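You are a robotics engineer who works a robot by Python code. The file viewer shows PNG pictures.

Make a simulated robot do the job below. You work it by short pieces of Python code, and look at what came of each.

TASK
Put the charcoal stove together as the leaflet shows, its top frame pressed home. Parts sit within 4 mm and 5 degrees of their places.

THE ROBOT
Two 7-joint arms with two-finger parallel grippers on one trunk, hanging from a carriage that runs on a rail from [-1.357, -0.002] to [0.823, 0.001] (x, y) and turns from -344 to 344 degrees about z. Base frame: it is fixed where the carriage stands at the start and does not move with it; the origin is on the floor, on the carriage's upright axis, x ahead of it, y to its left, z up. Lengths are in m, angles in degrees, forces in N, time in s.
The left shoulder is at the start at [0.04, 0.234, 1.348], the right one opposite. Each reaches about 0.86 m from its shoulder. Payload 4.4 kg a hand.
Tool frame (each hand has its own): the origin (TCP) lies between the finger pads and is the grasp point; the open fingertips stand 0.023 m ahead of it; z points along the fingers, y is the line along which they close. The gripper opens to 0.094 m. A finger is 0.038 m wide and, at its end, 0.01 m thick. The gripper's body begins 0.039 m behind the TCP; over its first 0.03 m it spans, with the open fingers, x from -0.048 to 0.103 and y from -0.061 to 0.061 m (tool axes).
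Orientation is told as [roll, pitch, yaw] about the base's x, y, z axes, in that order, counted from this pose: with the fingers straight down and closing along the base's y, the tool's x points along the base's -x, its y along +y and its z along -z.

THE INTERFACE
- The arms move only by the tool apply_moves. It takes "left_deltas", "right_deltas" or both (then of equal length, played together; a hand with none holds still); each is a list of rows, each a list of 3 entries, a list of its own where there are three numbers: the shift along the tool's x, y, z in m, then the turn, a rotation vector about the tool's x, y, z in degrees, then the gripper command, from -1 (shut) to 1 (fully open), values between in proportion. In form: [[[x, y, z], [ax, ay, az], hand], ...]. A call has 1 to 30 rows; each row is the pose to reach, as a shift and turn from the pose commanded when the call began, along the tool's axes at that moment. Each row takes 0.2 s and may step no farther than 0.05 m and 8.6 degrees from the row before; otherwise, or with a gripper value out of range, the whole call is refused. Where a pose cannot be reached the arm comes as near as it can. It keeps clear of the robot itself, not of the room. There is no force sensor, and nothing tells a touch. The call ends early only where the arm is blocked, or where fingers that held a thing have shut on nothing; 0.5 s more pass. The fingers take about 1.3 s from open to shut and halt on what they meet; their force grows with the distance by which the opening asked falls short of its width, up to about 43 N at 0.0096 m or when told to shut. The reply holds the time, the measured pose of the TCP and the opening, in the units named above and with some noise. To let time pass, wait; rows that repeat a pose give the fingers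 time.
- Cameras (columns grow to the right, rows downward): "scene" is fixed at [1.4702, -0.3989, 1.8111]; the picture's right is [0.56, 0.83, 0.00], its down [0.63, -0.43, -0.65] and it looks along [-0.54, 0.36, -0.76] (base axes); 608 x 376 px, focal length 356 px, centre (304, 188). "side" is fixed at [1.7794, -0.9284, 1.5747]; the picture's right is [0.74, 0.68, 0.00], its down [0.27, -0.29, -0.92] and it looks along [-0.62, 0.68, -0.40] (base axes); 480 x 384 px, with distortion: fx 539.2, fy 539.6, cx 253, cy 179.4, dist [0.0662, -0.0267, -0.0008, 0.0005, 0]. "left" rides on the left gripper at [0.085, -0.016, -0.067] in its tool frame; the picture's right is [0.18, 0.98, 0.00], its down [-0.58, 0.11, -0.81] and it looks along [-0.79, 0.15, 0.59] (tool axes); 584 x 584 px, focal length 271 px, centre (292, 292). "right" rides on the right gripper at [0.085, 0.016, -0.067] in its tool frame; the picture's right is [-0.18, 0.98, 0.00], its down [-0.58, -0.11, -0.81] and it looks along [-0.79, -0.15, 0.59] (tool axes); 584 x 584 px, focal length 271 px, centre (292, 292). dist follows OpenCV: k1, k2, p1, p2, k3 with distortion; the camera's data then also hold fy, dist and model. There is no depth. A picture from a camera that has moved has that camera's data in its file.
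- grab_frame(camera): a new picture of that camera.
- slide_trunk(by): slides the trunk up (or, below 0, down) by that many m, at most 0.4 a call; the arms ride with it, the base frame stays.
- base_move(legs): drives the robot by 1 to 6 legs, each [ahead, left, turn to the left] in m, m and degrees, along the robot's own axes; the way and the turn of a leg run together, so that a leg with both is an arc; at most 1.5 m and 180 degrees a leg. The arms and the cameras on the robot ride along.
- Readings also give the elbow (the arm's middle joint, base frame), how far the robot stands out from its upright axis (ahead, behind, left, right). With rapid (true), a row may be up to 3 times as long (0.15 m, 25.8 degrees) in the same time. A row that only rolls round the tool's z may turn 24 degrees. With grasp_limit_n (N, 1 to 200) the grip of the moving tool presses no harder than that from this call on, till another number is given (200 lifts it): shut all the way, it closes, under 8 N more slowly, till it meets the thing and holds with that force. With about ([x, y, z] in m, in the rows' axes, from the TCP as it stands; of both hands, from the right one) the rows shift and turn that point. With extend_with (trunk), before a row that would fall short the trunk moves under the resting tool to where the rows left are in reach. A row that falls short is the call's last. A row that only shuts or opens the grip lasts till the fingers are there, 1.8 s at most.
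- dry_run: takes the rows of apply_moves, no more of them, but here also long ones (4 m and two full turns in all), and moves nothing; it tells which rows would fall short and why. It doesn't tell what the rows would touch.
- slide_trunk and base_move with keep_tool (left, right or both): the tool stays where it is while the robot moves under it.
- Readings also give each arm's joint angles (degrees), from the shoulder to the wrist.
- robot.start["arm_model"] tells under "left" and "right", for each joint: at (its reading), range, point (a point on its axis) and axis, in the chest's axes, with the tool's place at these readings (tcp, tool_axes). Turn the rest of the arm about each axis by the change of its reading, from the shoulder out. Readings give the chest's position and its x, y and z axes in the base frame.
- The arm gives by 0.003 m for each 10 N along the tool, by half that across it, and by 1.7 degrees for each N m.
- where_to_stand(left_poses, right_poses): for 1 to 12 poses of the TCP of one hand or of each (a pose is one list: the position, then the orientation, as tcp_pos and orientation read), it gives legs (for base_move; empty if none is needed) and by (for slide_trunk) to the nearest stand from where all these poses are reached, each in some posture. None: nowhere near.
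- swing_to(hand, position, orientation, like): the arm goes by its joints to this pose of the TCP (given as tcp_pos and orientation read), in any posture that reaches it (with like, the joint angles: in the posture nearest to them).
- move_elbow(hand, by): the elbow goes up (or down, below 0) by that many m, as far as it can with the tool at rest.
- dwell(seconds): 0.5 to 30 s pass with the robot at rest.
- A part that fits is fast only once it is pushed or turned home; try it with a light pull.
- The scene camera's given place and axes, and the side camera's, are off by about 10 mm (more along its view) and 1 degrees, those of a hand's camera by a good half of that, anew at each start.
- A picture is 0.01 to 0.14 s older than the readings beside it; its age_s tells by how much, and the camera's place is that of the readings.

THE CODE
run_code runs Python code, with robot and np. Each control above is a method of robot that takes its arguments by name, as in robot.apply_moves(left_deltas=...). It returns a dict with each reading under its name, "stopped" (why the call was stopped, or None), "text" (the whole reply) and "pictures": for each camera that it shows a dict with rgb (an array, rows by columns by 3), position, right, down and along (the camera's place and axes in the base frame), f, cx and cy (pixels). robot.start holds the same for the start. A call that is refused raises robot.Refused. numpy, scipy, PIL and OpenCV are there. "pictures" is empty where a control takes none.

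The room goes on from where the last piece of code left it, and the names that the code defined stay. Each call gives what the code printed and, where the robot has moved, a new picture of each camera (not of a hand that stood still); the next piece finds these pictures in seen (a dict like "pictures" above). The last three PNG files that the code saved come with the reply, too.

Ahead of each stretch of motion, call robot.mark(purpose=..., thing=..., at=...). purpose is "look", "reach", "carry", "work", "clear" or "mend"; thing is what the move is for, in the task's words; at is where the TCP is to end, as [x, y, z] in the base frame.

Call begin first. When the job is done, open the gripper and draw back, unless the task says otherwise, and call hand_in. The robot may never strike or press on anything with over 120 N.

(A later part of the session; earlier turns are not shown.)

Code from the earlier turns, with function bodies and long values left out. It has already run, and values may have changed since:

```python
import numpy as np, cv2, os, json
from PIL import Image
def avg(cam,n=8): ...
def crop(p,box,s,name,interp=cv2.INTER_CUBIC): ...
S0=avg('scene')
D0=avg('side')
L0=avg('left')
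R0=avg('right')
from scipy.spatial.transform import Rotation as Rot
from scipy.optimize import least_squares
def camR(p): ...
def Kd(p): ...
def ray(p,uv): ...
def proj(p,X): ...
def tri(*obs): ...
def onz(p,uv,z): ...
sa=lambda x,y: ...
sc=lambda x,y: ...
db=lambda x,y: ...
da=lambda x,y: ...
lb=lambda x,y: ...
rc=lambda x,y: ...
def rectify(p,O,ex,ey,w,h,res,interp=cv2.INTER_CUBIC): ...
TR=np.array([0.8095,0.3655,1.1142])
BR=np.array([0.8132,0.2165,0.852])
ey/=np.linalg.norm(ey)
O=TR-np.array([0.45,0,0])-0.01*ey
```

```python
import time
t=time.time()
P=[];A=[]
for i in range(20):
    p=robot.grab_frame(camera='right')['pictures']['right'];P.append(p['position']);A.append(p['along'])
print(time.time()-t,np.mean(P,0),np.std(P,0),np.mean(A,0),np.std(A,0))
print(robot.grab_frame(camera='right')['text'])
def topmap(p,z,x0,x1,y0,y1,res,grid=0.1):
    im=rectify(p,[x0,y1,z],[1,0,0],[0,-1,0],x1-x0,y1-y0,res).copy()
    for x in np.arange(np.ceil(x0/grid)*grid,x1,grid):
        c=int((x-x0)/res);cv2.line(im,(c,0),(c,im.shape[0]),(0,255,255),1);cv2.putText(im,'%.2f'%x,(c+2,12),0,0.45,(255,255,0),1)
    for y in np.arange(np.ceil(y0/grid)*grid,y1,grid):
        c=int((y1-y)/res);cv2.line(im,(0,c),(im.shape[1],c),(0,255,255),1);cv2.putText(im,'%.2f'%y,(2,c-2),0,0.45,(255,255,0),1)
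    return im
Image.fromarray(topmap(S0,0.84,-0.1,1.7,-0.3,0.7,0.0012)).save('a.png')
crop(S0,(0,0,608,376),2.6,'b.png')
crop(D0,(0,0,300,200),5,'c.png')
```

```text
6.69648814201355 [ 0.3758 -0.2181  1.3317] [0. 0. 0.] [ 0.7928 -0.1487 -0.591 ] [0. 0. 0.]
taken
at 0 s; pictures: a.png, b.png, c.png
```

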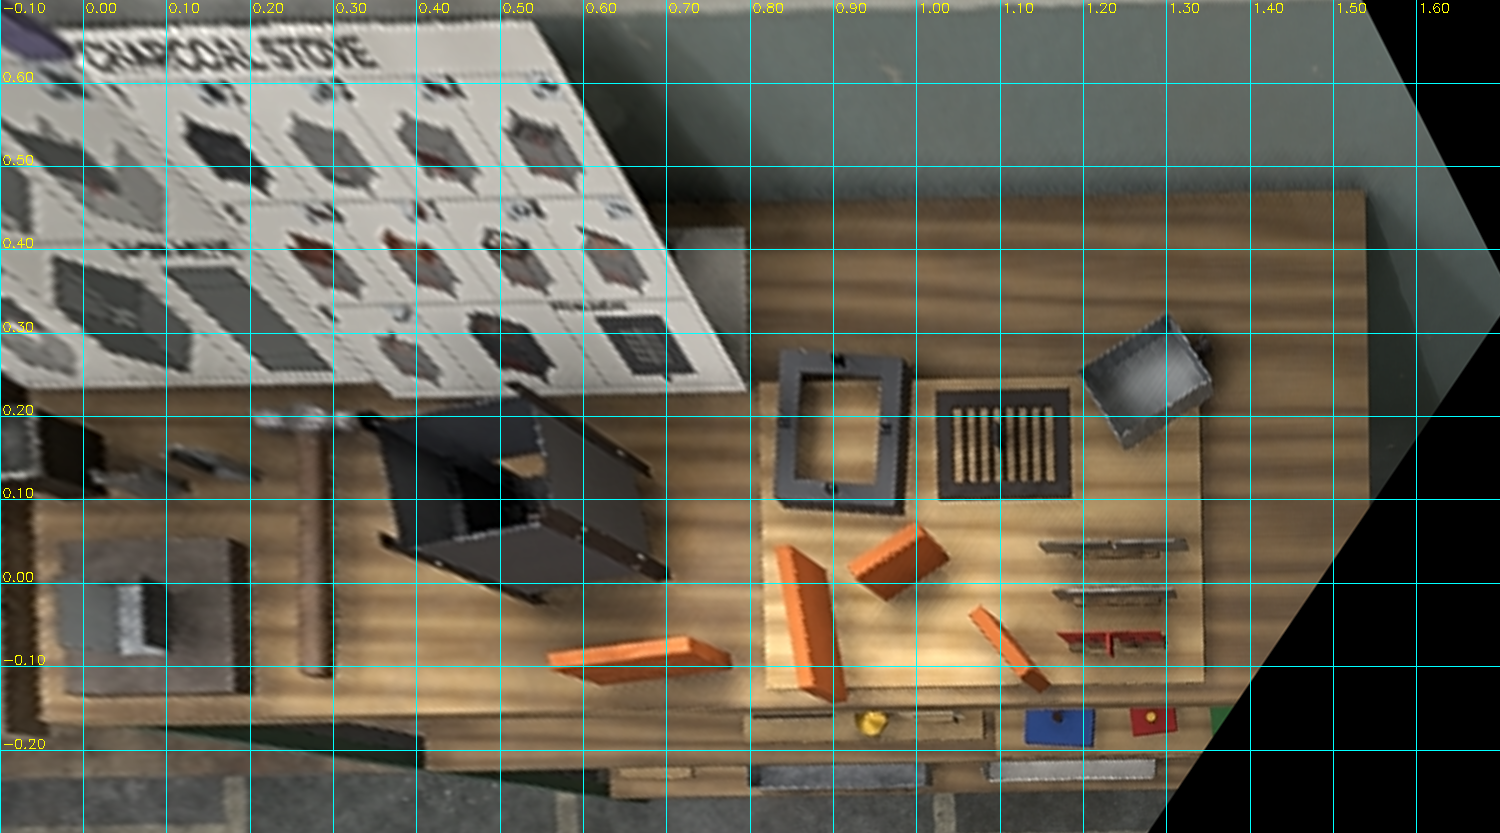

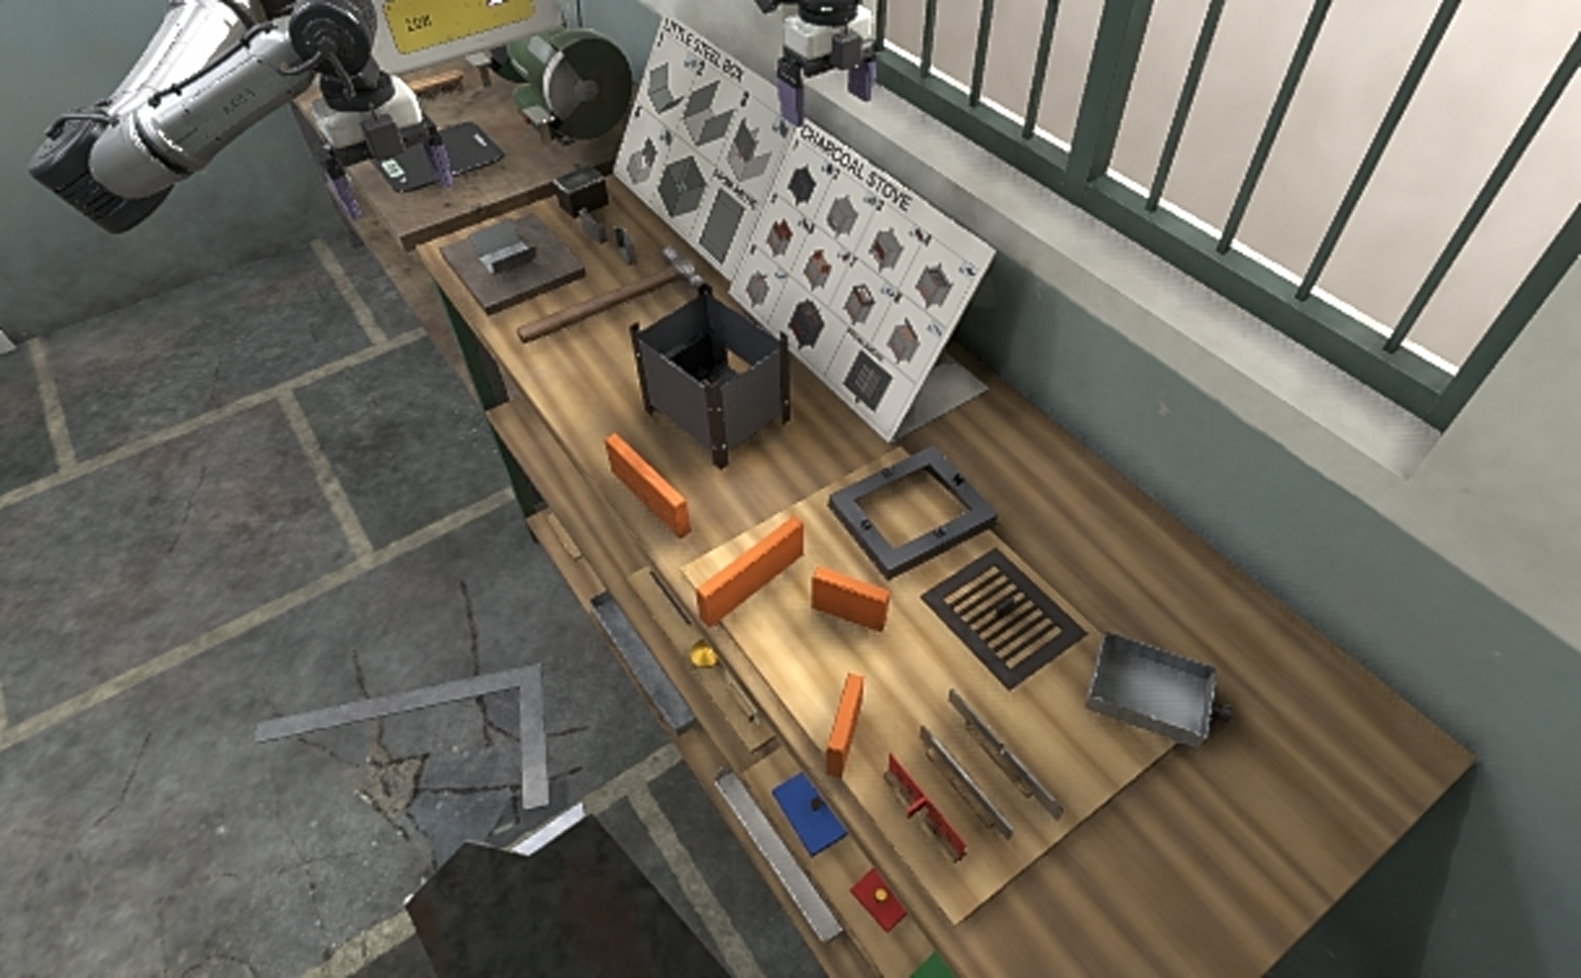

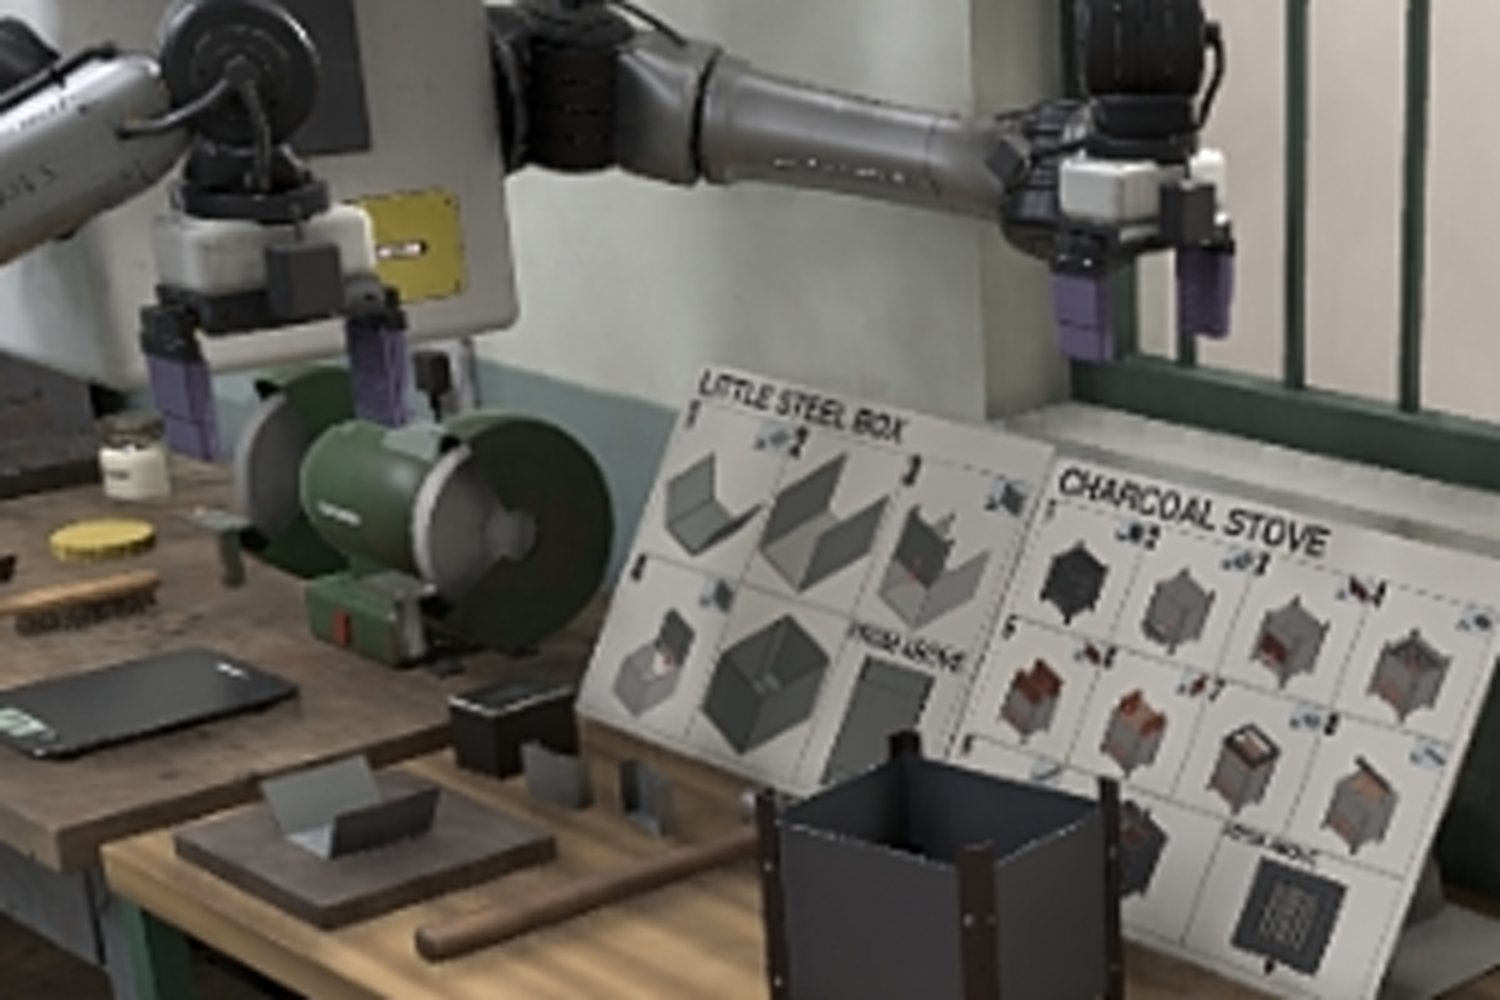

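```python
def yz_line(obs):
    A=[];b=[]
    for p,uv in obs:
        o,v=ray(p,uv);n=np.array([v[2],-v[1]]);n/=np.linalg.norm(n);A.append(n);b.append(n@o[1:])
    return np.linalg.lstsq(np.array(A),np.array(b),rcond=None)[0]
print('sill',yz_line([(D0,(987/5,420/5)),(S0,(1410/2.6,478/2.6))]))
print('chest corner',tri((D0,(515/5,322/5)),(S0,(556/2.6,27/2.6))))
R_0=np.diag([-1.,1,-1])
def Rrpy(o): return Rot.from_euler('xyz',o,degrees=True).as_matrix()@R_0
def rpy(R): return Rot.from_matrix(R@R_0.T).as_euler('xyz',degrees=True)
r=robot.dry_run(right_deltas=[[[-0.1,0.25,0.2],[0,0,-80],1]])
print(r)
print(robot.where_to_stand(left_poses=[[1.35,0.29,0.86,0,-30,-148]]))
print(robot.where_to_stand(right_poses=[[1.35,0.29,0.86,0,-30,-148]]))
print([m for m in dir(robot) if not m.startswith('_')])
```

```text
sill [0.518  1.0613]
chest corner (array([0.09  , 0.1204, 1.1944]), [array([-1.5, -1.2]), array([1.4, 1.2])])
{'stopped': None, 'text': 'every row is in reach', 'every row is in reach': '', 'pictures': {}}
{'stopped': None, 'text': 'legs: [[0.8199, 0.0012, 0.0], [0.0, 0.0, -15.0]]\nby: -0.1', 'legs': [[0.8199, 0.0012, 0.0], [0.0, 0.0, -15.0]], 'by': -0.1, 'pictures': {}}
{'stopped': None, 'text': 'legs: [[0.8199, 0.0012, 0.0], [0.0, 0.0, 90.0]]\nby: -0.1', 'legs': [[0.8199, 0.0012, 0.0], [0.0, 0.0, 90.0]], 'by': -0.1, 'pictures': {}}
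['Refused', 'start']
at 0 s; pictures: scene, side
```

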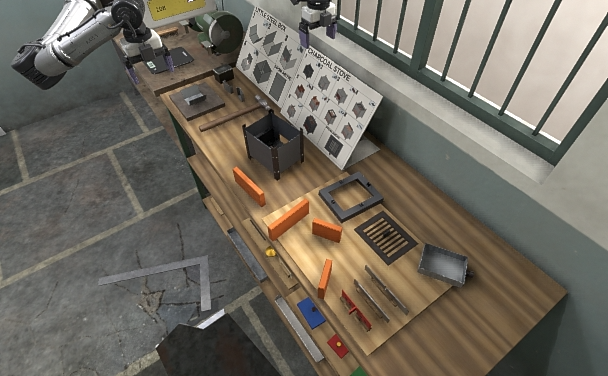

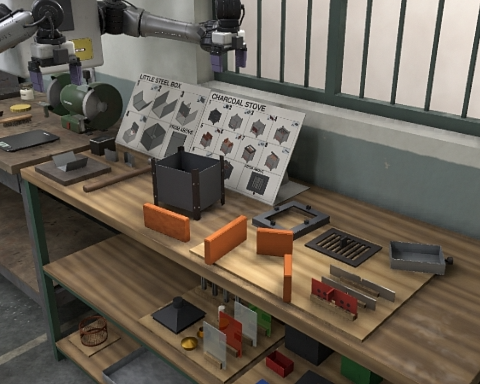

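```python
AM=robot.start['arm_model']
def fk(h,q,chest=np.array([0,0,1.348]),CR=np.eye(3)):
    m=AM[h];R=np.eye(3);t=np.zeros(3);pts=[]
    for i in range(7):
        a=np.array(m['axis'][i]);a/=np.linalg.norm(a);p=np.array(m['point'][i])
        pts.append(R@p+t)
        Ri=Rot.from_rotvec(a*np.radians(q[i]-m['at'][i])).as_matrix()
        t=t+R@(p-Ri@p);R=R@Ri
    return CR@(R@np.array(m['tcp'])+t)+chest,CR@R@np.array(m['tool_axes']).T,np.array(pts)@CR.T+chest
def orth(R):
    u,s,v=np.linalg.svd(R);return u@v
# ---- bundle adjustment
PAR={};PRI={}   # name-> array ; name->(mean,sigma)
def addp(n,v,s=None):
    PAR[n]=np.atleast_1d(np.array(v,float)).copy()
    if s is not None: PRI[n]=(PAR[n].copy(),np.ones_like(PAR[n])*np.array(s,float))
for c in('scene','side'): addp('m_'+c,np.zeros(6),[.01,.01,.02,.015,.015,.015])
for c in('left','right'): addp('m_'+c,np.zeros(6),[.005,.005,.008,.009,.009,.009])
V={}
def addview(n,cam,p):
    p=dict(p);p['cam']=cam;p['name']=n;p['Rn']=orth(camR(p));V[n]=p
    if cam in('left','right'): addp('v_'+n,np.zeros(6),[.0006]*3+[.0007]*3)
def cv_(n,P=None):
    P=P or PAR;p=V[n];m=P['m_'+p['cam']]
    if 'v_'+n in P: m=m+P['v_'+n]
    R=p['Rn']@cv2.Rodrigues(m[3:].copy())[0];q=dict(p)
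    q['position']=p['position']+p['Rn']@m[:3];q['right'],q['down'],q['along']=R.T
    return q
OBS=[]  # dict(view,kind,fn,data,sig,deps,tag)
def resid(o,P,cache):
    if o['kind']=='con': return np.atleast_1d(o['fn'](P))/o['sig']
    n=o['view']
    if n not in cache: cache[n]=cv_(n,P)
    uv=proj(cache[n],o['fn'](P))
    if o['kind']=='pt': return ((uv-o['uv'])/o['sig']).ravel()
    return ((uv-o['uv'])*o['n']).sum(1)/o['sig']
def odeps(o):
    d=set(o['deps'])
    if o['kind']!='con': d|={'m_'+V[o['view']]['cam'],'v_'+o['view']}
    return d
def solve(free=None,obs=None,it=6,verbose=True,c=1.5):
    obs=OBS if obs is None else obs
    used=set().union(*[odeps(o) for o in obs])
    free=[n for n in (free or PAR) if n in used and n in PAR]
    obs=[o for o in obs if odeps(o)&set(free)]
    idx={};k=0
    for n in free: idx[n]=k;k+=len(PAR[n])
    for _ in range(it):
        H=np.eye(k)*1e-3;g=np.zeros(k);cache={}
        for o in obs:
            r=resid(o,PAR,cache);cols=[];J=[]
            for n in odeps(o):
                if n not in idx: continue
                for j in range(len(PAR[n])):
                    PAR[n][j]+=1e-6;J.append((resid(o,PAR,{} if n[:2] in('m_','v_') else cache)-r)/1e-6);PAR[n][j]-=1e-6;cols.append(idx[n]+j)
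            J=np.array(J).T;w=np.ones(len(r)) if o['kind']=='con' else 1/(1+(r/c)**2)
            w=w*o.get('w',1)
            H[np.ix_(cols,cols)]+=J.T@(J*w[:,None]);g[cols]+=J.T@(w*r)
        for n in free:
            if n in PRI:
                s=slice(idx[n],idx[n]+len(PAR[n]));H[s,s]+=np.diag(1/PRI[n][1]**2);g[s]+=(PAR[n]-PRI[n][0])/PRI[n][1]**2
        d=-np.linalg.solve(H,g)
        for n in free: PAR[n]+=d[idx[n]:idx[n]+len(PAR[n])]
    C=np.sqrt(np.abs(np.diag(np.linalg.inv(H))))
    global SD
    SD={n:C[idx[n]:idx[n]+len(PAR[n])] for n in free}
    if verbose:
        by={}
        for o in obs:
            if o['kind']!='con': by.setdefault(o['view'],[]).extend(np.abs(resid(o,PAR,{})*o['sig']))
        print({a:(len(b),round(float(np.median(b)),2)) for a,b in by.items()})
def freept(name,obs,sig=0.5):
    X,_=tri(*[(cv_(v),uv) for v,uv in obs]);addp(name,X)
    for v,uv in obs: OBS.append(dict(view=v,kind='pt',fn=(lambda P,name=name:P[name]),uv=np.array(uv),sig=sig,deps=[name],tag=name))
addview('S0','scene',S0);addview('D0','side',D0);addview('L0','left',L0);addview('R0','right',R0)
pts={'lTR':[('S0',sa(978,578)),('D0',db(1174,322)),('L0',lb(966,950))],
'lBR':[('S0',sa(735,1020)),('D0',db(980,876)),('L0',lb(708,575))],
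'pA':[('S0',sa(328,895)),('D0',db(515,655)),('L0',lb(98,490)),('R0',rc(505,868))],
'pB':[('S0',sa(497,772)),('D0',db(682,575)),('L0',lb(447,493)),('R0',rc(918,770))],
'pC':[('S0',sa(135,752)),('D0',db(247,590)),('R0',rc(577,456))],
'pBb':[('S0',sa(503,970)),('D0',db(690,865)),('L0',lb(545,325))],
'pCb':[('S0',sa(168,948)),('R0',rc(390,260))],
'g1':[('S0',sc(670,398)),('D0',da(447,390)),('L0',lb(535,793))],
'g2':[('S0',sc(992,467)),('D0',da(914,405)),('L0',lb(688,910))],
'g3':[('S0',sc(843,575)),('D0',da(752,518)),('L0',lb(557,900))],
'g4':[('S0',sc(815,303)),('D0',da(615,287)),('L0',lb(690,808))],
't1':[('S0',sc(1028,466)),('D0',da(960,368))],'t2':[('S0',sc(993,590)),('D0',da(966,472))],'t3':[('S0',sc(1238,537)),('D0',da(1267,393))],'t4':[('S0',sc(1222,670)),('D0',da(1290,505))],
'd1':[('S0',sc(612,698)),('D0',da(493,589))],'d2':[('S0',sc(757,880)),('D0',da(763,711))],
'f1':[('S0',sc(495,207)),('D0',da(134,232))],
'f2':[('S0',sc(820,240)),('D0',da(600,216)),('L0',lb(727,805)),('R0',rc(673,1017))],
'f3':[('S0',sc(697,108)),('D0',da(383,125)),('L0',lb(750,675)),('R0',rc(805,853))],
'b2':[('S0',sc(242,382)),('L0',lb(72,683)),('R0',rc(76,1060))],
'b1':[('S0',sc(65,98)),('R0',rc(146,601))],'b1b':[('S0',sc(220,213)),('R0',rc(193,876))],
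}
for n,o in pts.items(): freept(n,o)
solve(c=50);solve()
for n in PAR: print(n,PAR[n],SD.get(n))
print('sill',yz_line([(cv_('D0'),(987/5,420/5)),(cv_('S0'),(1410/2.6,478/2.6))]))
```

```text
{'S0': (46, 0.13), 'D0': (38, 0.14), 'L0': (24, 0.16), 'R0': (18, 0.06)}
{'S0': (46, 0.12), 'D0': (38, 0.13), 'L0': (24, 0.15), 'R0': (18, 0.06)}
m_scene [ 0.0002 -0.0025 -0.0091 -0.0043 -0.0005  0.0206] [0.0062 0.0073 0.0096 0.0064 0.0057 0.0057]
m_side [ 0.0036 -0.0008  0.0026  0.0068  0.0016 -0.0014] [0.007  0.0077 0.0135 0.0054 0.0046 0.006 ]
m_left [-0.0012 -0.0029  0.0049 -0.0057  0.0044 -0.0016] [0.0043 0.0038 0.0053 0.0058 0.0055 0.0052]
m_right [ 0.0003  0.0017 -0.0049  0.0058  0.0013  0.0068] [0.004  0.0038 0.0056 0.0057 0.0054 0.0054]
v_L0 [-0. -0.  0. -0.  0. -0.] [0.0006 0.0006 0.0006 0.0007 0.0007 0.0007]
v_R0 [ 0.  0. -0.  0.  0.  0.] [0.0006 0.0006 0.0006 0.0007 0.0007 0.0007]
lTR [0.8145 0.3682 1.1168] [0.0058 0.0049 0.0052]
lBR [0.8168 0.2176 0.8564] [0.006  0.0049 0.0063]
pA [0.715  0.0018 1.0107] [0.0052 0.004  0.0049]
pB [0.691  0.1333 1.0116] [0.0052 0.0041 0.0051]
pC [ 0.5512 -0.0282  1.0115] [0.005  0.004  0.0051]
pBb [0.6922 0.1329 0.8513] [0.0056 0.0045 0.0062]
pCb [ 0.551  -0.0294  0.8526] [0.0054 0.0045 0.0065]
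g1 [1.0427 0.082  0.8643] [0.0067 0.0049 0.0062]
g2 [1.1977 0.2082 0.8647] [0.0077 0.0056 0.0067]
g3 [1.1982 0.0818 0.8664] [0.0075 0.0053 0.0065]
g4 [1.0409 0.2087 0.8638] [0.0069 0.0052 0.0064]
t1 [1.2159 0.2118 0.8884] [0.0079 0.0065 0.0073]
t2 [1.2623 0.1324 0.8915] [0.008  0.0061 0.0071]
t3 [1.3218 0.2729 0.8923] [0.0085 0.0071 0.0077]
t4 [1.368  0.1972 0.892 ] [0.0087 0.0067 0.0075]
d1 [ 1.1938 -0.0925  0.9134] [0.0073 0.0054 0.0064]
d2 [ 1.311  -0.0965  0.9191] [0.0079 0.0056 0.0065]
f1 [0.8608 0.0769 0.8802] [0.0067 0.0055 0.0067]
f2 [1.0112 0.2392 0.8796] [0.0067 0.0052 0.0063]
f3 [0.8721 0.2493 0.8798] [0.0062 0.005  0.0062]
b2 [ 0.9132 -0.1525  0.9297] [0.006  0.0046 0.0055]
b1 [ 0.6307 -0.1243  0.9159] [0.0054 0.0043 0.0057]
b1b [ 0.7854 -0.0923  0.9188] [0.0057 0.0043 0.0055]
sill [0.4593 1.0988]
at 0 s; pictures: none, as the robot has not moved
```

```python
print('frame foot',yz_line([(cv_('D0'),(1075/5,400/5)),(cv_('S0'),(1440/2.6,432/2.6))]),onz(cv_('S0'),(1440/2.6,432/2.6),1.099),onz(cv_('D0'),(1075/5,400/5),1.099),onz(cv_('D0'),(987/5,420/5),1.099),onz(cv_('S0'),(1410/2.6,478/2.6),1.099))
ST=dict(robot.start)
CMD={h:[np.array(AM[h]['tcp'])+[0,0,1.348],orth(np.array(AM[h]['tool_axes']).T),1.0] for h in('left','right')}
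def gcmd(gap): return float(np.clip(gap/0.094*2-1,-1,1))
def show(r,hands=('left','right')):
    global ST
    if 'left_tcp_pos' in r or 'right_tcp_pos' in r: ST.update(r)
    print('t',r.get('time'),'stopped',r['stopped'],'base',ST['robot x, y, heading'],'chest z',ST['chest position'][2],'out',ST['stands out'])
    for h in hands:
        dR=Rot.from_matrix(Rrpy(ST[h+'_orientation'])@CMD[h][1].T).as_rotvec(degrees=True)
        print(' ',h,ST[h+'_tcp_pos'],ST[h+'_orientation'],'gap',ST[h+'_finger_gap'],'err mm',np.round((np.array(ST[h+'_tcp_pos'])-CMD[h][0])*1000,1),np.round(dR,1),'q',ST[h+'_joint angles'],'elb',ST[h+'_elbow'])
    extra=[l for l in r['text'].split('\n') if not any(l.startswith(k) for k in('time','left_','right_','trunk tr','robot x','stands','chest'))]
    if extra: print('  TEXT',extra)
def dense(start,wps,blend=0.04):
    # wps: (pos,R,grip); corners rounded
    W=[start]+[[np.array(w[0],float),w[1],w[2]] for w in wps];n=len(W)-1
    def at(s):
        i=min(int(s),n-1);u=s-i;a,b=W[i],W[i+1]
        return a[0]*(1-u)+b[0]*u,a[1]@Rot.from_rotvec(u*Rot.from_matrix(a[1].T@b[1]).as_rotvec()).as_matrix(),a[2]*(1-u)+b[2]*u
    def mix(a,b,u): return a[0]*(1-u)+b[0]*u,a[1]@Rot.from_rotvec(u*Rot.from_matrix(a[1].T@b[1]).as_rotvec()).as_matrix(),a[2]*(1-u)+b[2]*u
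    L=[max(np.linalg.norm(W[i+1][0]-W[i][0]),1e-6) for i in range(n)]
    bl=[0]+[(wps[i][3] if len(wps[i])>3 else blend) for i in range(n-1)]+[0]
    out=[]
    for i in range(n):
        u0=min(bl[i]/L[i],.5);u1=1-min(bl[i+1]/L[i],.5)
        out+=[at(i+u) for u in np.linspace(u0,u1,30)]
        if i<n-1 and bl[i+1]>0:
            A,B,C=at(i+u1),W[i+1],at(i+1+min(bl[i+1]/L[i+1],.5))
            out+=[mix(mix(A,B,u),mix(B,C,u),u) for u in np.linspace(0,1,20)]
    return out,mix
def plan(h,wps,v=0.04,w=7.5,N=None,blend=0.04,start=None):
    D,mix=dense(start or CMD[h],wps,blend)
    c=[0]
    for a,b in zip(D,D[1:]):
        c.append(c[-1]+1e-9+max(np.linalg.norm(a[0]-b[0])/v,np.degrees(Rot.from_matrix(a[1].T@b[1]).magnitude())/w,abs(a[2]-b[2])/0.35))
    c=np.array(c)
    def prof(N): return np.array([min(1,(i+.7)/2.5,(N-i-.4)/3) for i in range(N)])
    if N is None:
        N=1
        while prof(N).sum()<c[-1]: N+=1
    s=np.cumsum(prof(N));s=s/s[-1]*c[-1];out=[]
    for x in s:
        i=min(np.searchsorted(c,x)-1,len(D)-2);out.append(mix(D[i],D[i+1],float(np.clip((x-c[i])/(c[i+1]-c[i]),0,1))))
    out[-1]=D[-1]
    return out
def rows(h,path):
    p0,R0_,_=CMD[h]
    return [[(R0_.T@(p-p0)).tolist(),Rot.from_matrix(R0_.T@R).as_rotvec(degrees=True).tolist(),float(np.clip(g,-1,1))] for p,R,g in path]
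def move(left=None,right=None,v=0.04,w=7.5,blend=0.04,dry=False,**kw):
    W={h:x for h,x in(('left',left),('right',right)) if x}
    N=max(len(plan(h,x,v,w,None,blend)) for h,x in W.items())
    PP={h:plan(h,x,v,w,N,blend) for h,x in W.items()}
    sel=np.unique(np.linspace(0,N-1,min(N,30)).round().astype(int))
    d=robot.dry_run(**{h+'_deltas':rows(h,[PP[h][i] for i in sel]) for h in W})
    if dry or 'every row is in reach' not in d['text']:
        print(N,'rows; dry:',d['text'])
        if dry: return PP
        raise RuntimeError('not in reach')
    k=int(np.ceil(N/30))
    for ch in np.array_split(np.arange(N),k):
        r=robot.apply_moves(**{h+'_deltas':rows(h,[PP[h][i] for i in ch]) for h in W},**kw)
        for h in W: CMD[h]=list(PP[h][ch[-1]])
        if r['stopped']: show(r);raise RuntimeError('stopped')
    show(r,tuple(W));return r
def grip(h,g,**kw):
    r=robot.apply_moves(**{h+'_deltas':[[[0,0,0],[0,0,0],g]]},**kw);CMD[h][2]=g;show(r,(h,));return r
MOUNT={}
for h in('left','right'):
    p=robot.start['pictures'][h];MOUNT[h]=(np.array([.085,-.016 if h=='left' else .016,-.067]),CMD[h][1].T@orth(camR(p)))
    print(MOUNT[h][1].T)
def tcp_of(p,h=None):
    h=h or p['cam'];R=orth(camR(p))@MOUNT[h][1].T;return p['position']-R@MOUNT[h][0],R
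def snap(n,cam,k=4):
    p=avg(cam,k);addview(n,cam,p);V[n]['st']={a:b for a,b in ST.items() if a!='pictures'}
    if cam in CMD:
        V[n]['cmd']=[np.copy(x) for x in CMD[cam]]
        t,R=tcp_of(V[n]);print(n,'cam-tcp - cmd mm',np.round((t-CMD[cam][0])*1000,1),np.round(Rot.from_matrix(R@CMD[cam][1].T).as_rotvec(degrees=True),2))
    return V[n]
BX=0.0
def base_to(x):
    global BX
    r=robot.base_move(legs=[[x-BX,0,0]]);ST.update(r)
    d=np.mean([np.array(r[h+'_tcp_pos'])-CMD[h][0] for h in CMD],0)
    dx=(2*d[0]+r['robot x, y, heading'][0]-BX+r['chest position'][0]-BX)/4
    for h in CMD: CMD[h][0]=CMD[h][0]+np.array([dx,dx*0.0014,0])
    BX+=dx;show(r);return r
def trunk(by):
    r=robot.slide_trunk(by=by)
    for h in CMD: CMD[h][0]=CMD[h][0]+np.array([0,0,by])
    show(r);return r
```

```text
frame foot [0.5361 1.1048] [1.3098 0.5437 1.099 ] [0.2172 0.5542 1.099 ] [0.2186 0.4586 1.099 ] [1.328 0.459 1.099]
[[ 0.1837  0.983  -0.0002]
 [-0.582   0.1086 -0.8059]
 [-0.7921  0.1481  0.5921]]
[[-0.1839  0.9829  0.0005]
 [-0.5811 -0.1083 -0.8066]
 [-0.7928 -0.1486  0.5911]]
at 0 s; pictures: none, as the robot has not moved
```

```python
def swivel(h,pts):
    S,E,W=pts[1],pts[3],pts[5];u=(W-S)/np.linalg.norm(W-S);e=E-S-u*((E-S)@u)
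    o=np.cross([0,0,1],u)*(1 if h=='left' else -1);o/=np.linalg.norm(o);up=np.array([0,0,1])-u*u[2];up/=np.linalg.norm(up)
    return np.degrees(np.arctan2(e@up,e@o))
def ik(h,p,R,sw,chest,q0=None):
    rg=np.array(AM[h]['range']);q0=np.clip(np.array(q0 if q0 is not None else ST[h+'_joint angles'],float),rg[:,0]+.5,rg[:,1]-.5)
    def f(q):
        t,Rq,pts=fk(h,q,np.array(chest));return np.r_[(t-p)*1000,Rot.from_matrix(Rq@R.T).as_rotvec(degrees=True)*3,(swivel(h,pts)-sw)*0.05]
    s=least_squares(f,q0,bounds=(rg[:,0],rg[:,1]));pts=fk(h,s.x,np.array(chest))[2]
    return np.round(s.x),'err %.1f'%np.linalg.norm(s.fun[:6]),'sw %.0f'%swivel(h,pts),np.round(pts[3],3)
def RY(yaw,tilt=0,roll=0): return Rrpy([roll,-tilt,yaw])
print(RY(0,25)[:,2])
print(swivel('left',fk('left',AM['left']['at'])[2]),swivel('right',fk('right',AM['right']['at'])[2]))
for sw in(0,30,45,60,75): print('rest',ik('left',CMD['left'][0],RY(0),sw,[0,0,1.348]))
for sw in(-25,0,30,45,60): print('ext',ik('left',[0.68,0.2,1.25],RY(0),sw,[0,0,1.348]))
for sw in(-25,0,30,45,60): print('tray',ik('left',[1.37,0.25,0.895],RY(-148,25),sw,[0.82,0,1.348],[60,30,-90,40,60,-90,-100]))
for sw in(-25,0,30,45,60): print('ins0',ik('left',[0.40,0.05,0.915],RY(0,25),sw,[-0.1,0,1.348]))
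for sw in(-25,0,30,45,60): print('ins1',ik('left',[0.53,0.05,0.915],RY(0,25),sw,[-0.1,0,1.348]))
for sw in(-25,0,30): print('stove',ik('right',[0.61,0.115,0.99],RY(10),sw,[0.15,0,1.348]),ik('right',[0.558,0.052,0.99],RY(90),sw,[0.15,0,1.348]))
for sw in(-25,0,30,45): print('stoveL',ik('left',[0.61,0.115,0.99],RY(10),sw,[0.,0,1.348]),ik('left',[0.558,0.052,0.99],RY(90),sw,[0.,0,1.348]))
for sw in(-25,0,30,45): print('stoveL2',ik('left',[0.543,0.038,0.99],RY(-80),sw,[0.,0,1.348]),ik('left',[0.621,-0.028,0.99],RY(0),sw,[0.,0,1.348]))
```

```text
[ 0.4226  0.     -0.9063]
-27.604644973521225 -23.06408278914633
rest (array([ 98.,  46., -91.,  89.,  95., -95.,  43.]), 'err 0.0', 'sw 0', array([0.322, 0.48 , 1.386]))
rest (array([ 122.,   39., -130.,   89.,  116.,  -73.,   37.]), 'err 0.0', 'sw 30', array([0.311, 0.449, 1.496]))
rest (array([ 130.,   31., -146.,   89.,  129.,  -64.,   31.]), 'err 0.0', 'sw 45', array([0.308, 0.414, 1.541]))
rest (array([ 131.,   31., -147.,   89.,  129.,  -64.,   31.]), 'err 0.0', 'sw 46', array([0.308, 0.412, 1.543]))
rest (array([ 131.,   31., -147.,   89.,  129.,  -64.,   31.]), 'err 0.0', 'sw 46', array([0.308, 0.412, 1.543]))
ext (array([  84.,   21.,  -63.,   58.,   71., -108.,   32.]), 'err 0.0', 'sw -25', array([0.399, 0.342, 1.324]))
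ext (array([ 96.,  24., -90.,  58.,  93., -95.,  34.]), 'err 0.0', 'sw -0', array([0.394, 0.356, 1.383]))
ext (array([ 109.,   20., -122.,   58.,  119.,  -80.,   30.]), 'err 0.0', 'sw 30', array([0.386, 0.337, 1.452]))
ext (array([ 115.,   16., -137.,   58.,  133.,  -74.,   25.]), 'err 0.0', 'sw 45', array([0.382, 0.315, 1.481]))
ext (array([ 118.,   12., -147.,   58.,  143.,  -70.,   21.]), 'err 0.0', 'sw 56', array([0.379, 0.296, 1.498]))
tray (array([  48.,   27.,  -59.,   56.,   75.,  -92., -127.]), 'err 0.0', 'sw -25', array([1.129, 0.383, 1.132]))
tray (array([  60.,   31.,  -87.,   56.,   97.,  -80., -126.]), 'err 0.0', 'sw -0', array([1.155, 0.398, 1.182]))
tray (array([  75.,   27., -121.,   56.,  125.,  -66., -132.]), 'err 0.0', 'sw 30', array([1.189, 0.383, 1.242]))
tray (array([  81.,   23., -137.,   56.,  140.,  -60., -138.]), 'err 0.0', 'sw 45', array([1.204, 0.363, 1.267]))
tray (array([  83.,   20., -147.,   56.,  151.,  -57., -142.]), 'err 0.0', 'sw 55', array([1.213, 0.345, 1.28 ]))
ins0 (array([ 46.,  22., -79.,  95.,  25., -79.,  74.]), 'err 0.0', 'sw -25', array([0.202, 0.347, 1.103]))
ins0 (array([  65.,   22., -105.,   95.,   36.,  -69.,   91.]), 'err 0.0', 'sw -0', array([0.261, 0.344, 1.187]))
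ins0 (array([  83.,   12., -132.,   95.,   45.,  -53.,  112.]), 'err 0.0', 'sw 30', array([0.307, 0.288, 1.285]))
ins0 (array([  90.,    4., -144.,   95.,   47.,  -45.,  123.]), 'err 0.0', 'sw 45', array([0.315, 0.242, 1.326]))
ins0 (array([  92.,    2., -147.,   95.,   47.,  -42.,  126.]), 'err 0.0', 'sw 49', array([0.316, 0.228, 1.336]))
ins1 (array([ 53.,  12., -75.,  66.,  33., -66.,  58.]), 'err 0.0', 'sw -25', array([0.243, 0.283, 1.131]))
ins1 (array([ 66.,  13., -99.,  66.,  48., -57.,  70.]), 'err 0.0', 'sw -0', array([0.278, 0.287, 1.192]))
ins1 (array([  80.,    7., -127.,   66.,   65.,  -42.,   82.]), 'err 0.0', 'sw 30', array([0.306, 0.254, 1.264]))
ins1 (array([  85.,    2., -141.,   66.,   73.,  -34.,   88.]), 'err 0.0', 'sw 45', array([0.312, 0.225, 1.294]))
ins1 (array([  88.,   -1., -147.,   66.,   77.,  -30.,   90.]), 'err 0.0', 'sw 52', array([0.313, 0.208, 1.306]))
stove (array([ 59.,  -1., -83.,  79.,  59., -91.,  68.]), 'err 0.0', 'sw -25', array([ 0.514, -0.197,  1.162])) (array([ 56.,  10., -83.,  98.,  57., -95.,  -5.]), 'err 0.0', 'sw -25', array([ 0.502, -0.27 ,  1.142]))
stove (array([  74.,   -2., -102.,   79.,   76.,  -76.,   74.]), 'err 0.0', 'sw 0', array([ 0.548, -0.194,  1.24 ])) (array([  74.,    9., -104.,   98.,   71.,  -77.,    4.]), 'err 0.0', 'sw 0', array([ 0.548, -0.264,  1.237]))
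stove (array([  90.,   -9., -125.,   79.,   98.,  -55.,   75.]), 'err 0.0', 'sw 30', array([ 0.556, -0.152,  1.333])) (array([  93.,   -0., -127.,   98.,   87.,  -53.,    8.]), 'err 0.0', 'sw 30', array([ 0.565, -0.209,  1.349]))
stoveL (array([ 59.,  18., -68.,  68.,  59., -89.,  55.]), 'err 0.0', 'sw -25', array([0.36 , 0.325, 1.173])) (array([ 58.,  16., -72.,  78.,  59., -91., 147.]), 'err 0.0', 'sw -25', array([0.358, 0.31 , 1.162]))
stoveL (array([ 73.,  20., -94.,  68.,  79., -75.,  60.]), 'err 0.0', 'sw -0', array([0.386, 0.336, 1.241])) (array([ 73.,  18., -97.,  78.,  77., -76., 153.]), 'err 0.0', 'sw -0', array([0.39 , 0.318, 1.24 ]))
stoveL (array([  89.,   15., -124.,   68.,  103.,  -57.,   60.]), 'err 0.0', 'sw 30', array([0.408, 0.308, 1.322])) (array([  90.,   11., -125.,   78.,   99.,  -56.,  154.]), 'err 0.0', 'sw 30', array([0.412, 0.283, 1.332]))
stoveL (array([  95.,   10., -139.,   68.,  117.,  -49.,   56.]), 'err 0.0', 'sw 45', array([0.413, 0.279, 1.355])) (array([  97.,    5., -139.,   78.,  112.,  -46.,  151.]), 'err 0.0', 'sw 45', array([0.415, 0.249, 1.37 ]))
stoveL2 (array([ 58.,  16., -73.,  81.,  58., -92., -20.]), 'err 0.0', 'sw -25', array([0.357, 0.307, 1.16 ])) (array([ 65.,  -2., -74.,  47.,  60., -85.,  47.]), 'err 0.0', 'sw -25', array([0.382, 0.19 , 1.198]))
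stoveL2 (array([ 74.,  17., -97.,  81.,  76., -76., -13.]), 'err 0.0', 'sw 0', array([0.391, 0.314, 1.24 ])) (array([ 74.,  -1., -97.,  47.,  83., -75.,  51.]), 'err 0.0', 'sw -0', array([0.398, 0.194, 1.242]))
stoveL2 (array([  91.,   10., -126.,   81.,   97.,  -55.,  -12.]), 'err 0.0', 'sw 30', array([0.413, 0.276, 1.335])) (array([  85.,   -5., -124.,   47.,  110.,  -62.,   49.]), 'err 0.0', 'sw 30', array([0.407, 0.174, 1.295]))
stoveL2 (array([  98.,    4., -138.,   81.,  110.,  -45.,  -15.]), 'err 0.0', 'sw 45', array([0.415, 0.241, 1.374])) (array([  89.,   -9., -138.,   47.,  126.,  -56.,   46.]), 'err 0.0', 'sw 45', array([0.406, 0.155, 1.317]))
at 0 s; pictures: none, as the robot has not moved
```

```python
robot.mark(purpose='reach',thing='stove body',at=[0.610,0.115,0.985])
move(left=[([0.61,0.115,1.17],RY(10.4),gcmd(0.06))])
snap('L1','left')
crop(V['L1'],(0,0,584,584),2,'a.png')
print(swivel('left',fk('left',ST['left_joint angles'])[2]),fk('left',ST['left_joint angles'])[0])
```

```text
t 2.0 stopped None base [-0.0006, 0.0007, -0.1] chest z 1.3476 out [0.665, 0.094, 0.432, 0.568]
  left [0.6095, 0.1149, 1.1698] [0.3, 0.1, 10.3] gap 0.061 err mm [-0.5 -0.1 -0.2] [ 0.3  0.2 -0.1] q [79.1, 23.0, -74.4, 78.3, 77.7, -99.2, 63.2] elb [0.3914, 0.3525, 1.2878]
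  TEXT ["left joints allow a turn about the tool's z of: [230.0, -110.0]"]
L1 cam-tcp - cmd mm [-1.6  0.3 -0.7] [ 0.3   0.11 -0.05]
-14.990016192722212 [0.6099 0.1147 1.1703]
at 2 s; pictures: scene, left, side, a.png
```

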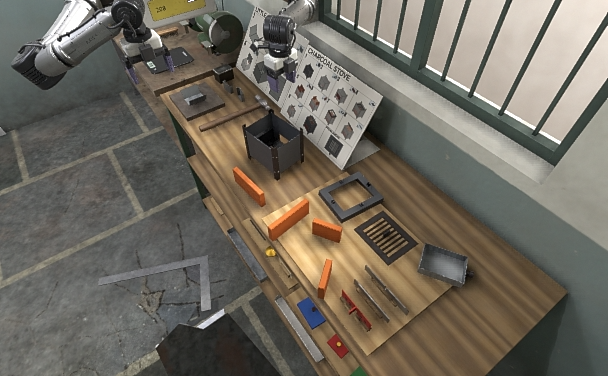

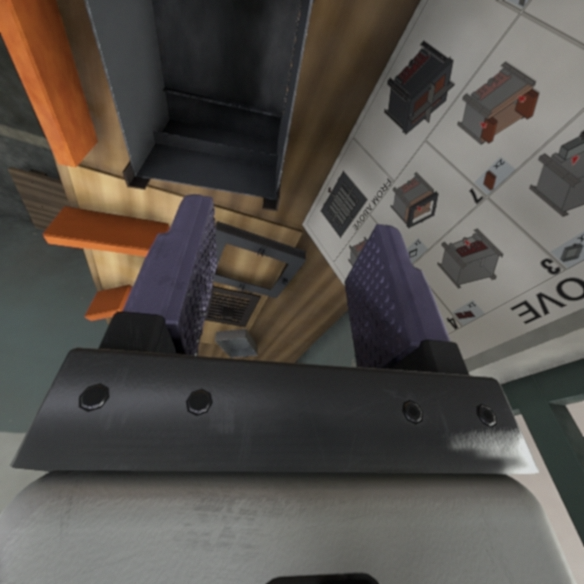

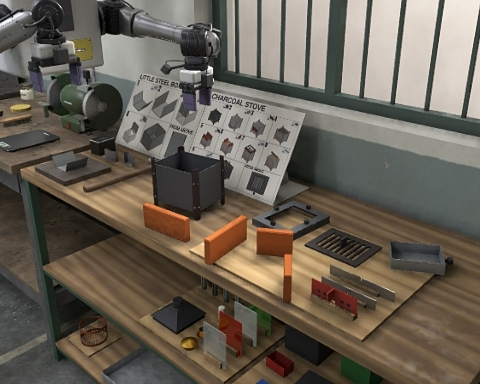

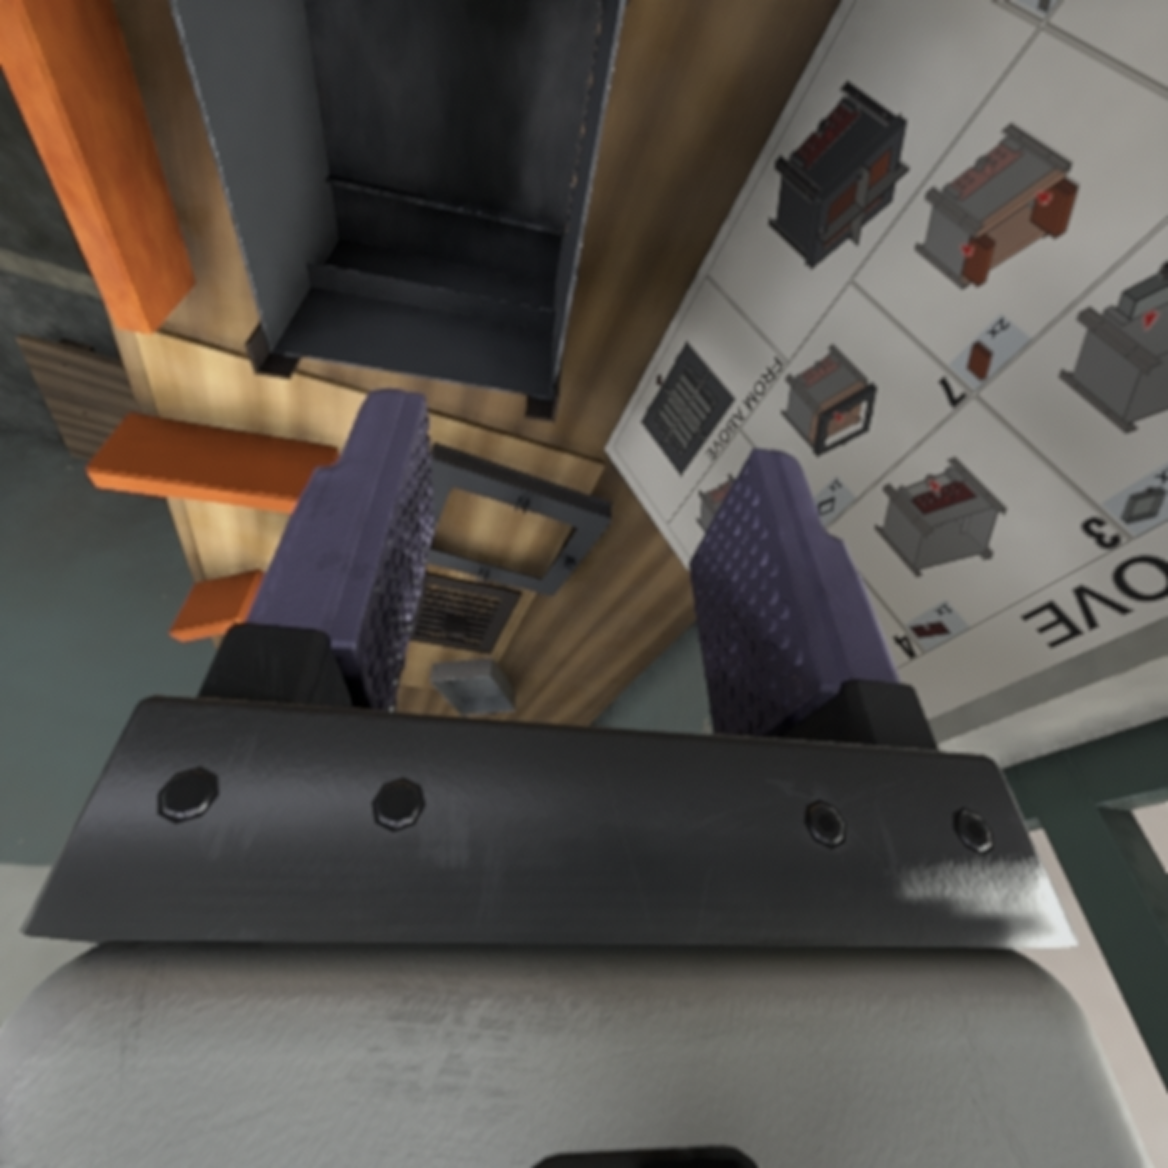

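```python
def addobs(name,v,uv,sig=0.5): OBS.append(dict(view=v,kind='pt',fn=(lambda P,name=name:P[name]),uv=np.array(uv),sig=sig,deps=[name],tag=name))
for n,uv in{'lBR':(606,447),'pA':(254,372),'pB':(555,419),'f3':(611,515),'f2':(555,594),'b2':(87,468),'g4':(520,591),'g2':(495,652),'b1b':(152,332)}.items():
    print(n,proj(cv_('L1'),PAR[n])[0]*2,uv);addobs(n,'L1',np.array(uv)/2)
solve()
for n in('m_left','pA','pB','pC','pBb','g1','t4'):print(n,PAR[n],SD[n])
TR=PAR['lTR'];ey=PAR['lBR']-TR;ey[0]=0;ey/=np.linalg.norm(ey);O=TR-np.array([0.37,0,0])+0.02*ey
im=rectify(cv_('L1'),O,[1,0,0],ey,0.38,0.29,0.00025)
Image.fromarray(np.clip((im/170.)**0.75*255,0,255).astype(np.uint8)).save('a.png')
```

```text
lBR [605.376  449.3877] (606, 447)
pA [263.0093 375.8023] (254, 372)
pB [556.7711 422.0217] (555, 419)
f3 [614.1833 518.3005] (611, 515)
f2 [556.464  594.7315] (555, 594)
b2 [ 89.0859 471.1606] (87, 468)
g4 [524.0142 591.9347] (520, 591)
g2 [492.28   653.1404] (495, 652)
b1b [150.5449 334.2528] (152, 332)
{'S0': (46, 0.13), 'D0': (38, 0.15), 'L0': (24, 0.15), 'R0': (18, 0.08), 'L1': (18, 0.17)}
m_left [-0.0016 -0.0018  0.0061 -0.0037  0.0025 -0.0008] [0.0037 0.0037 0.0046 0.0051 0.0044 0.0044]
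pA [ 0.7162 -0.0004  1.0091] [0.004  0.0035 0.0043]
pB [0.6926 0.1318 1.0097] [0.004  0.0036 0.0043]
pC [ 0.5519 -0.0298  1.0097] [0.0044 0.0036 0.0044]
pBb [0.6935 0.1312 0.8485] [0.0045 0.004  0.005 ]
g1 [1.0452 0.0796 0.8615] [0.0044 0.004  0.0053]
t4 [1.372  0.1951 0.8888] [0.0053 0.0057 0.0068]
at 2 s; pictures: a.png
```

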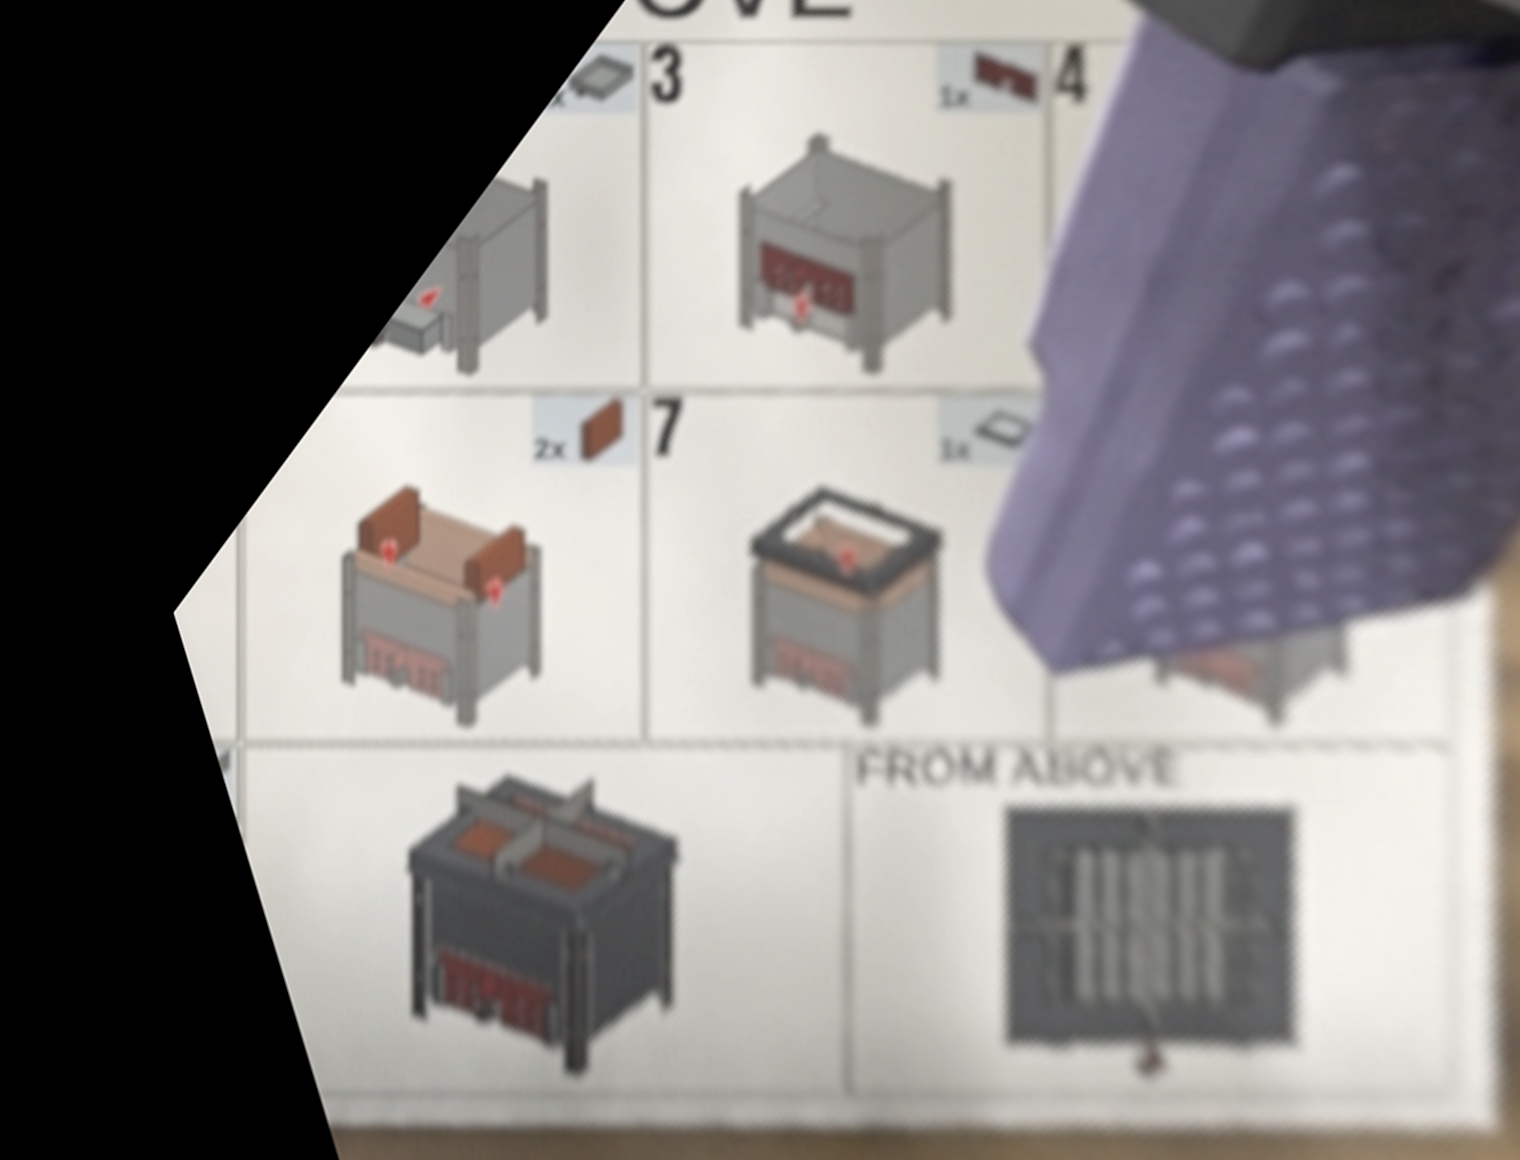

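```python
r=robot.move_elbow(hand='left',by=0.10);show(r,('left',))
print(swivel('left',fk('left',ST['left_joint angles'])[2]))
move(left=[([0.611,0.114,1.05],RY(10.2),gcmd(0.035))])
snap('L2','left')
crop(V['L2'],(0,0,584,400),2.5,'a.png')
print(swivel('left',fk('left',ST['left_joint angles'])[2]),fk('left',ST['left_joint angles'])[0])
```

```text
t 3.4 stopped None base [-0.0006, 0.0007, -0.1] chest z 1.3482 out [0.664, 0.094, 0.433, 0.568]
  left [0.609, 0.1154, 1.1702] [0.3, 0.1, 10.3] gap 0.061 err mm [-1.   0.4  0.2] [ 0.3  0.2 -0.1] q [97.3, 23.1, -104.9, 78.3, 99.0, -80.0, 63.7] elb [0.3908, 0.3548, 1.3863]
13.64940881732868
t 5.0 stopped None base [-0.0006, 0.0007, -0.1] chest z 1.3466 out [0.665, 0.094, 0.42, 0.568]
  left [0.6104, 0.1145, 1.0492] [0.0, 0.0, 10.3] gap 0.0367 err mm [-0.6  0.5 -0.8] [0.  0.  0.1] q [87.6, 20.6, -109.3, 73.6, 93.7, -70.2, 62.9] elb [0.3994, 0.3383, 1.3201]
  TEXT ["left joints allow a turn about the tool's z of: [230.0, -110.0]"]
L2 cam-tcp - cmd mm [-1.9  2.3 -0.4] [0.09 0.09 0.03]
15.676424748838633 [0.6103 0.1136 1.0513]
at 5 s; pictures: scene, left, side, a.png
```

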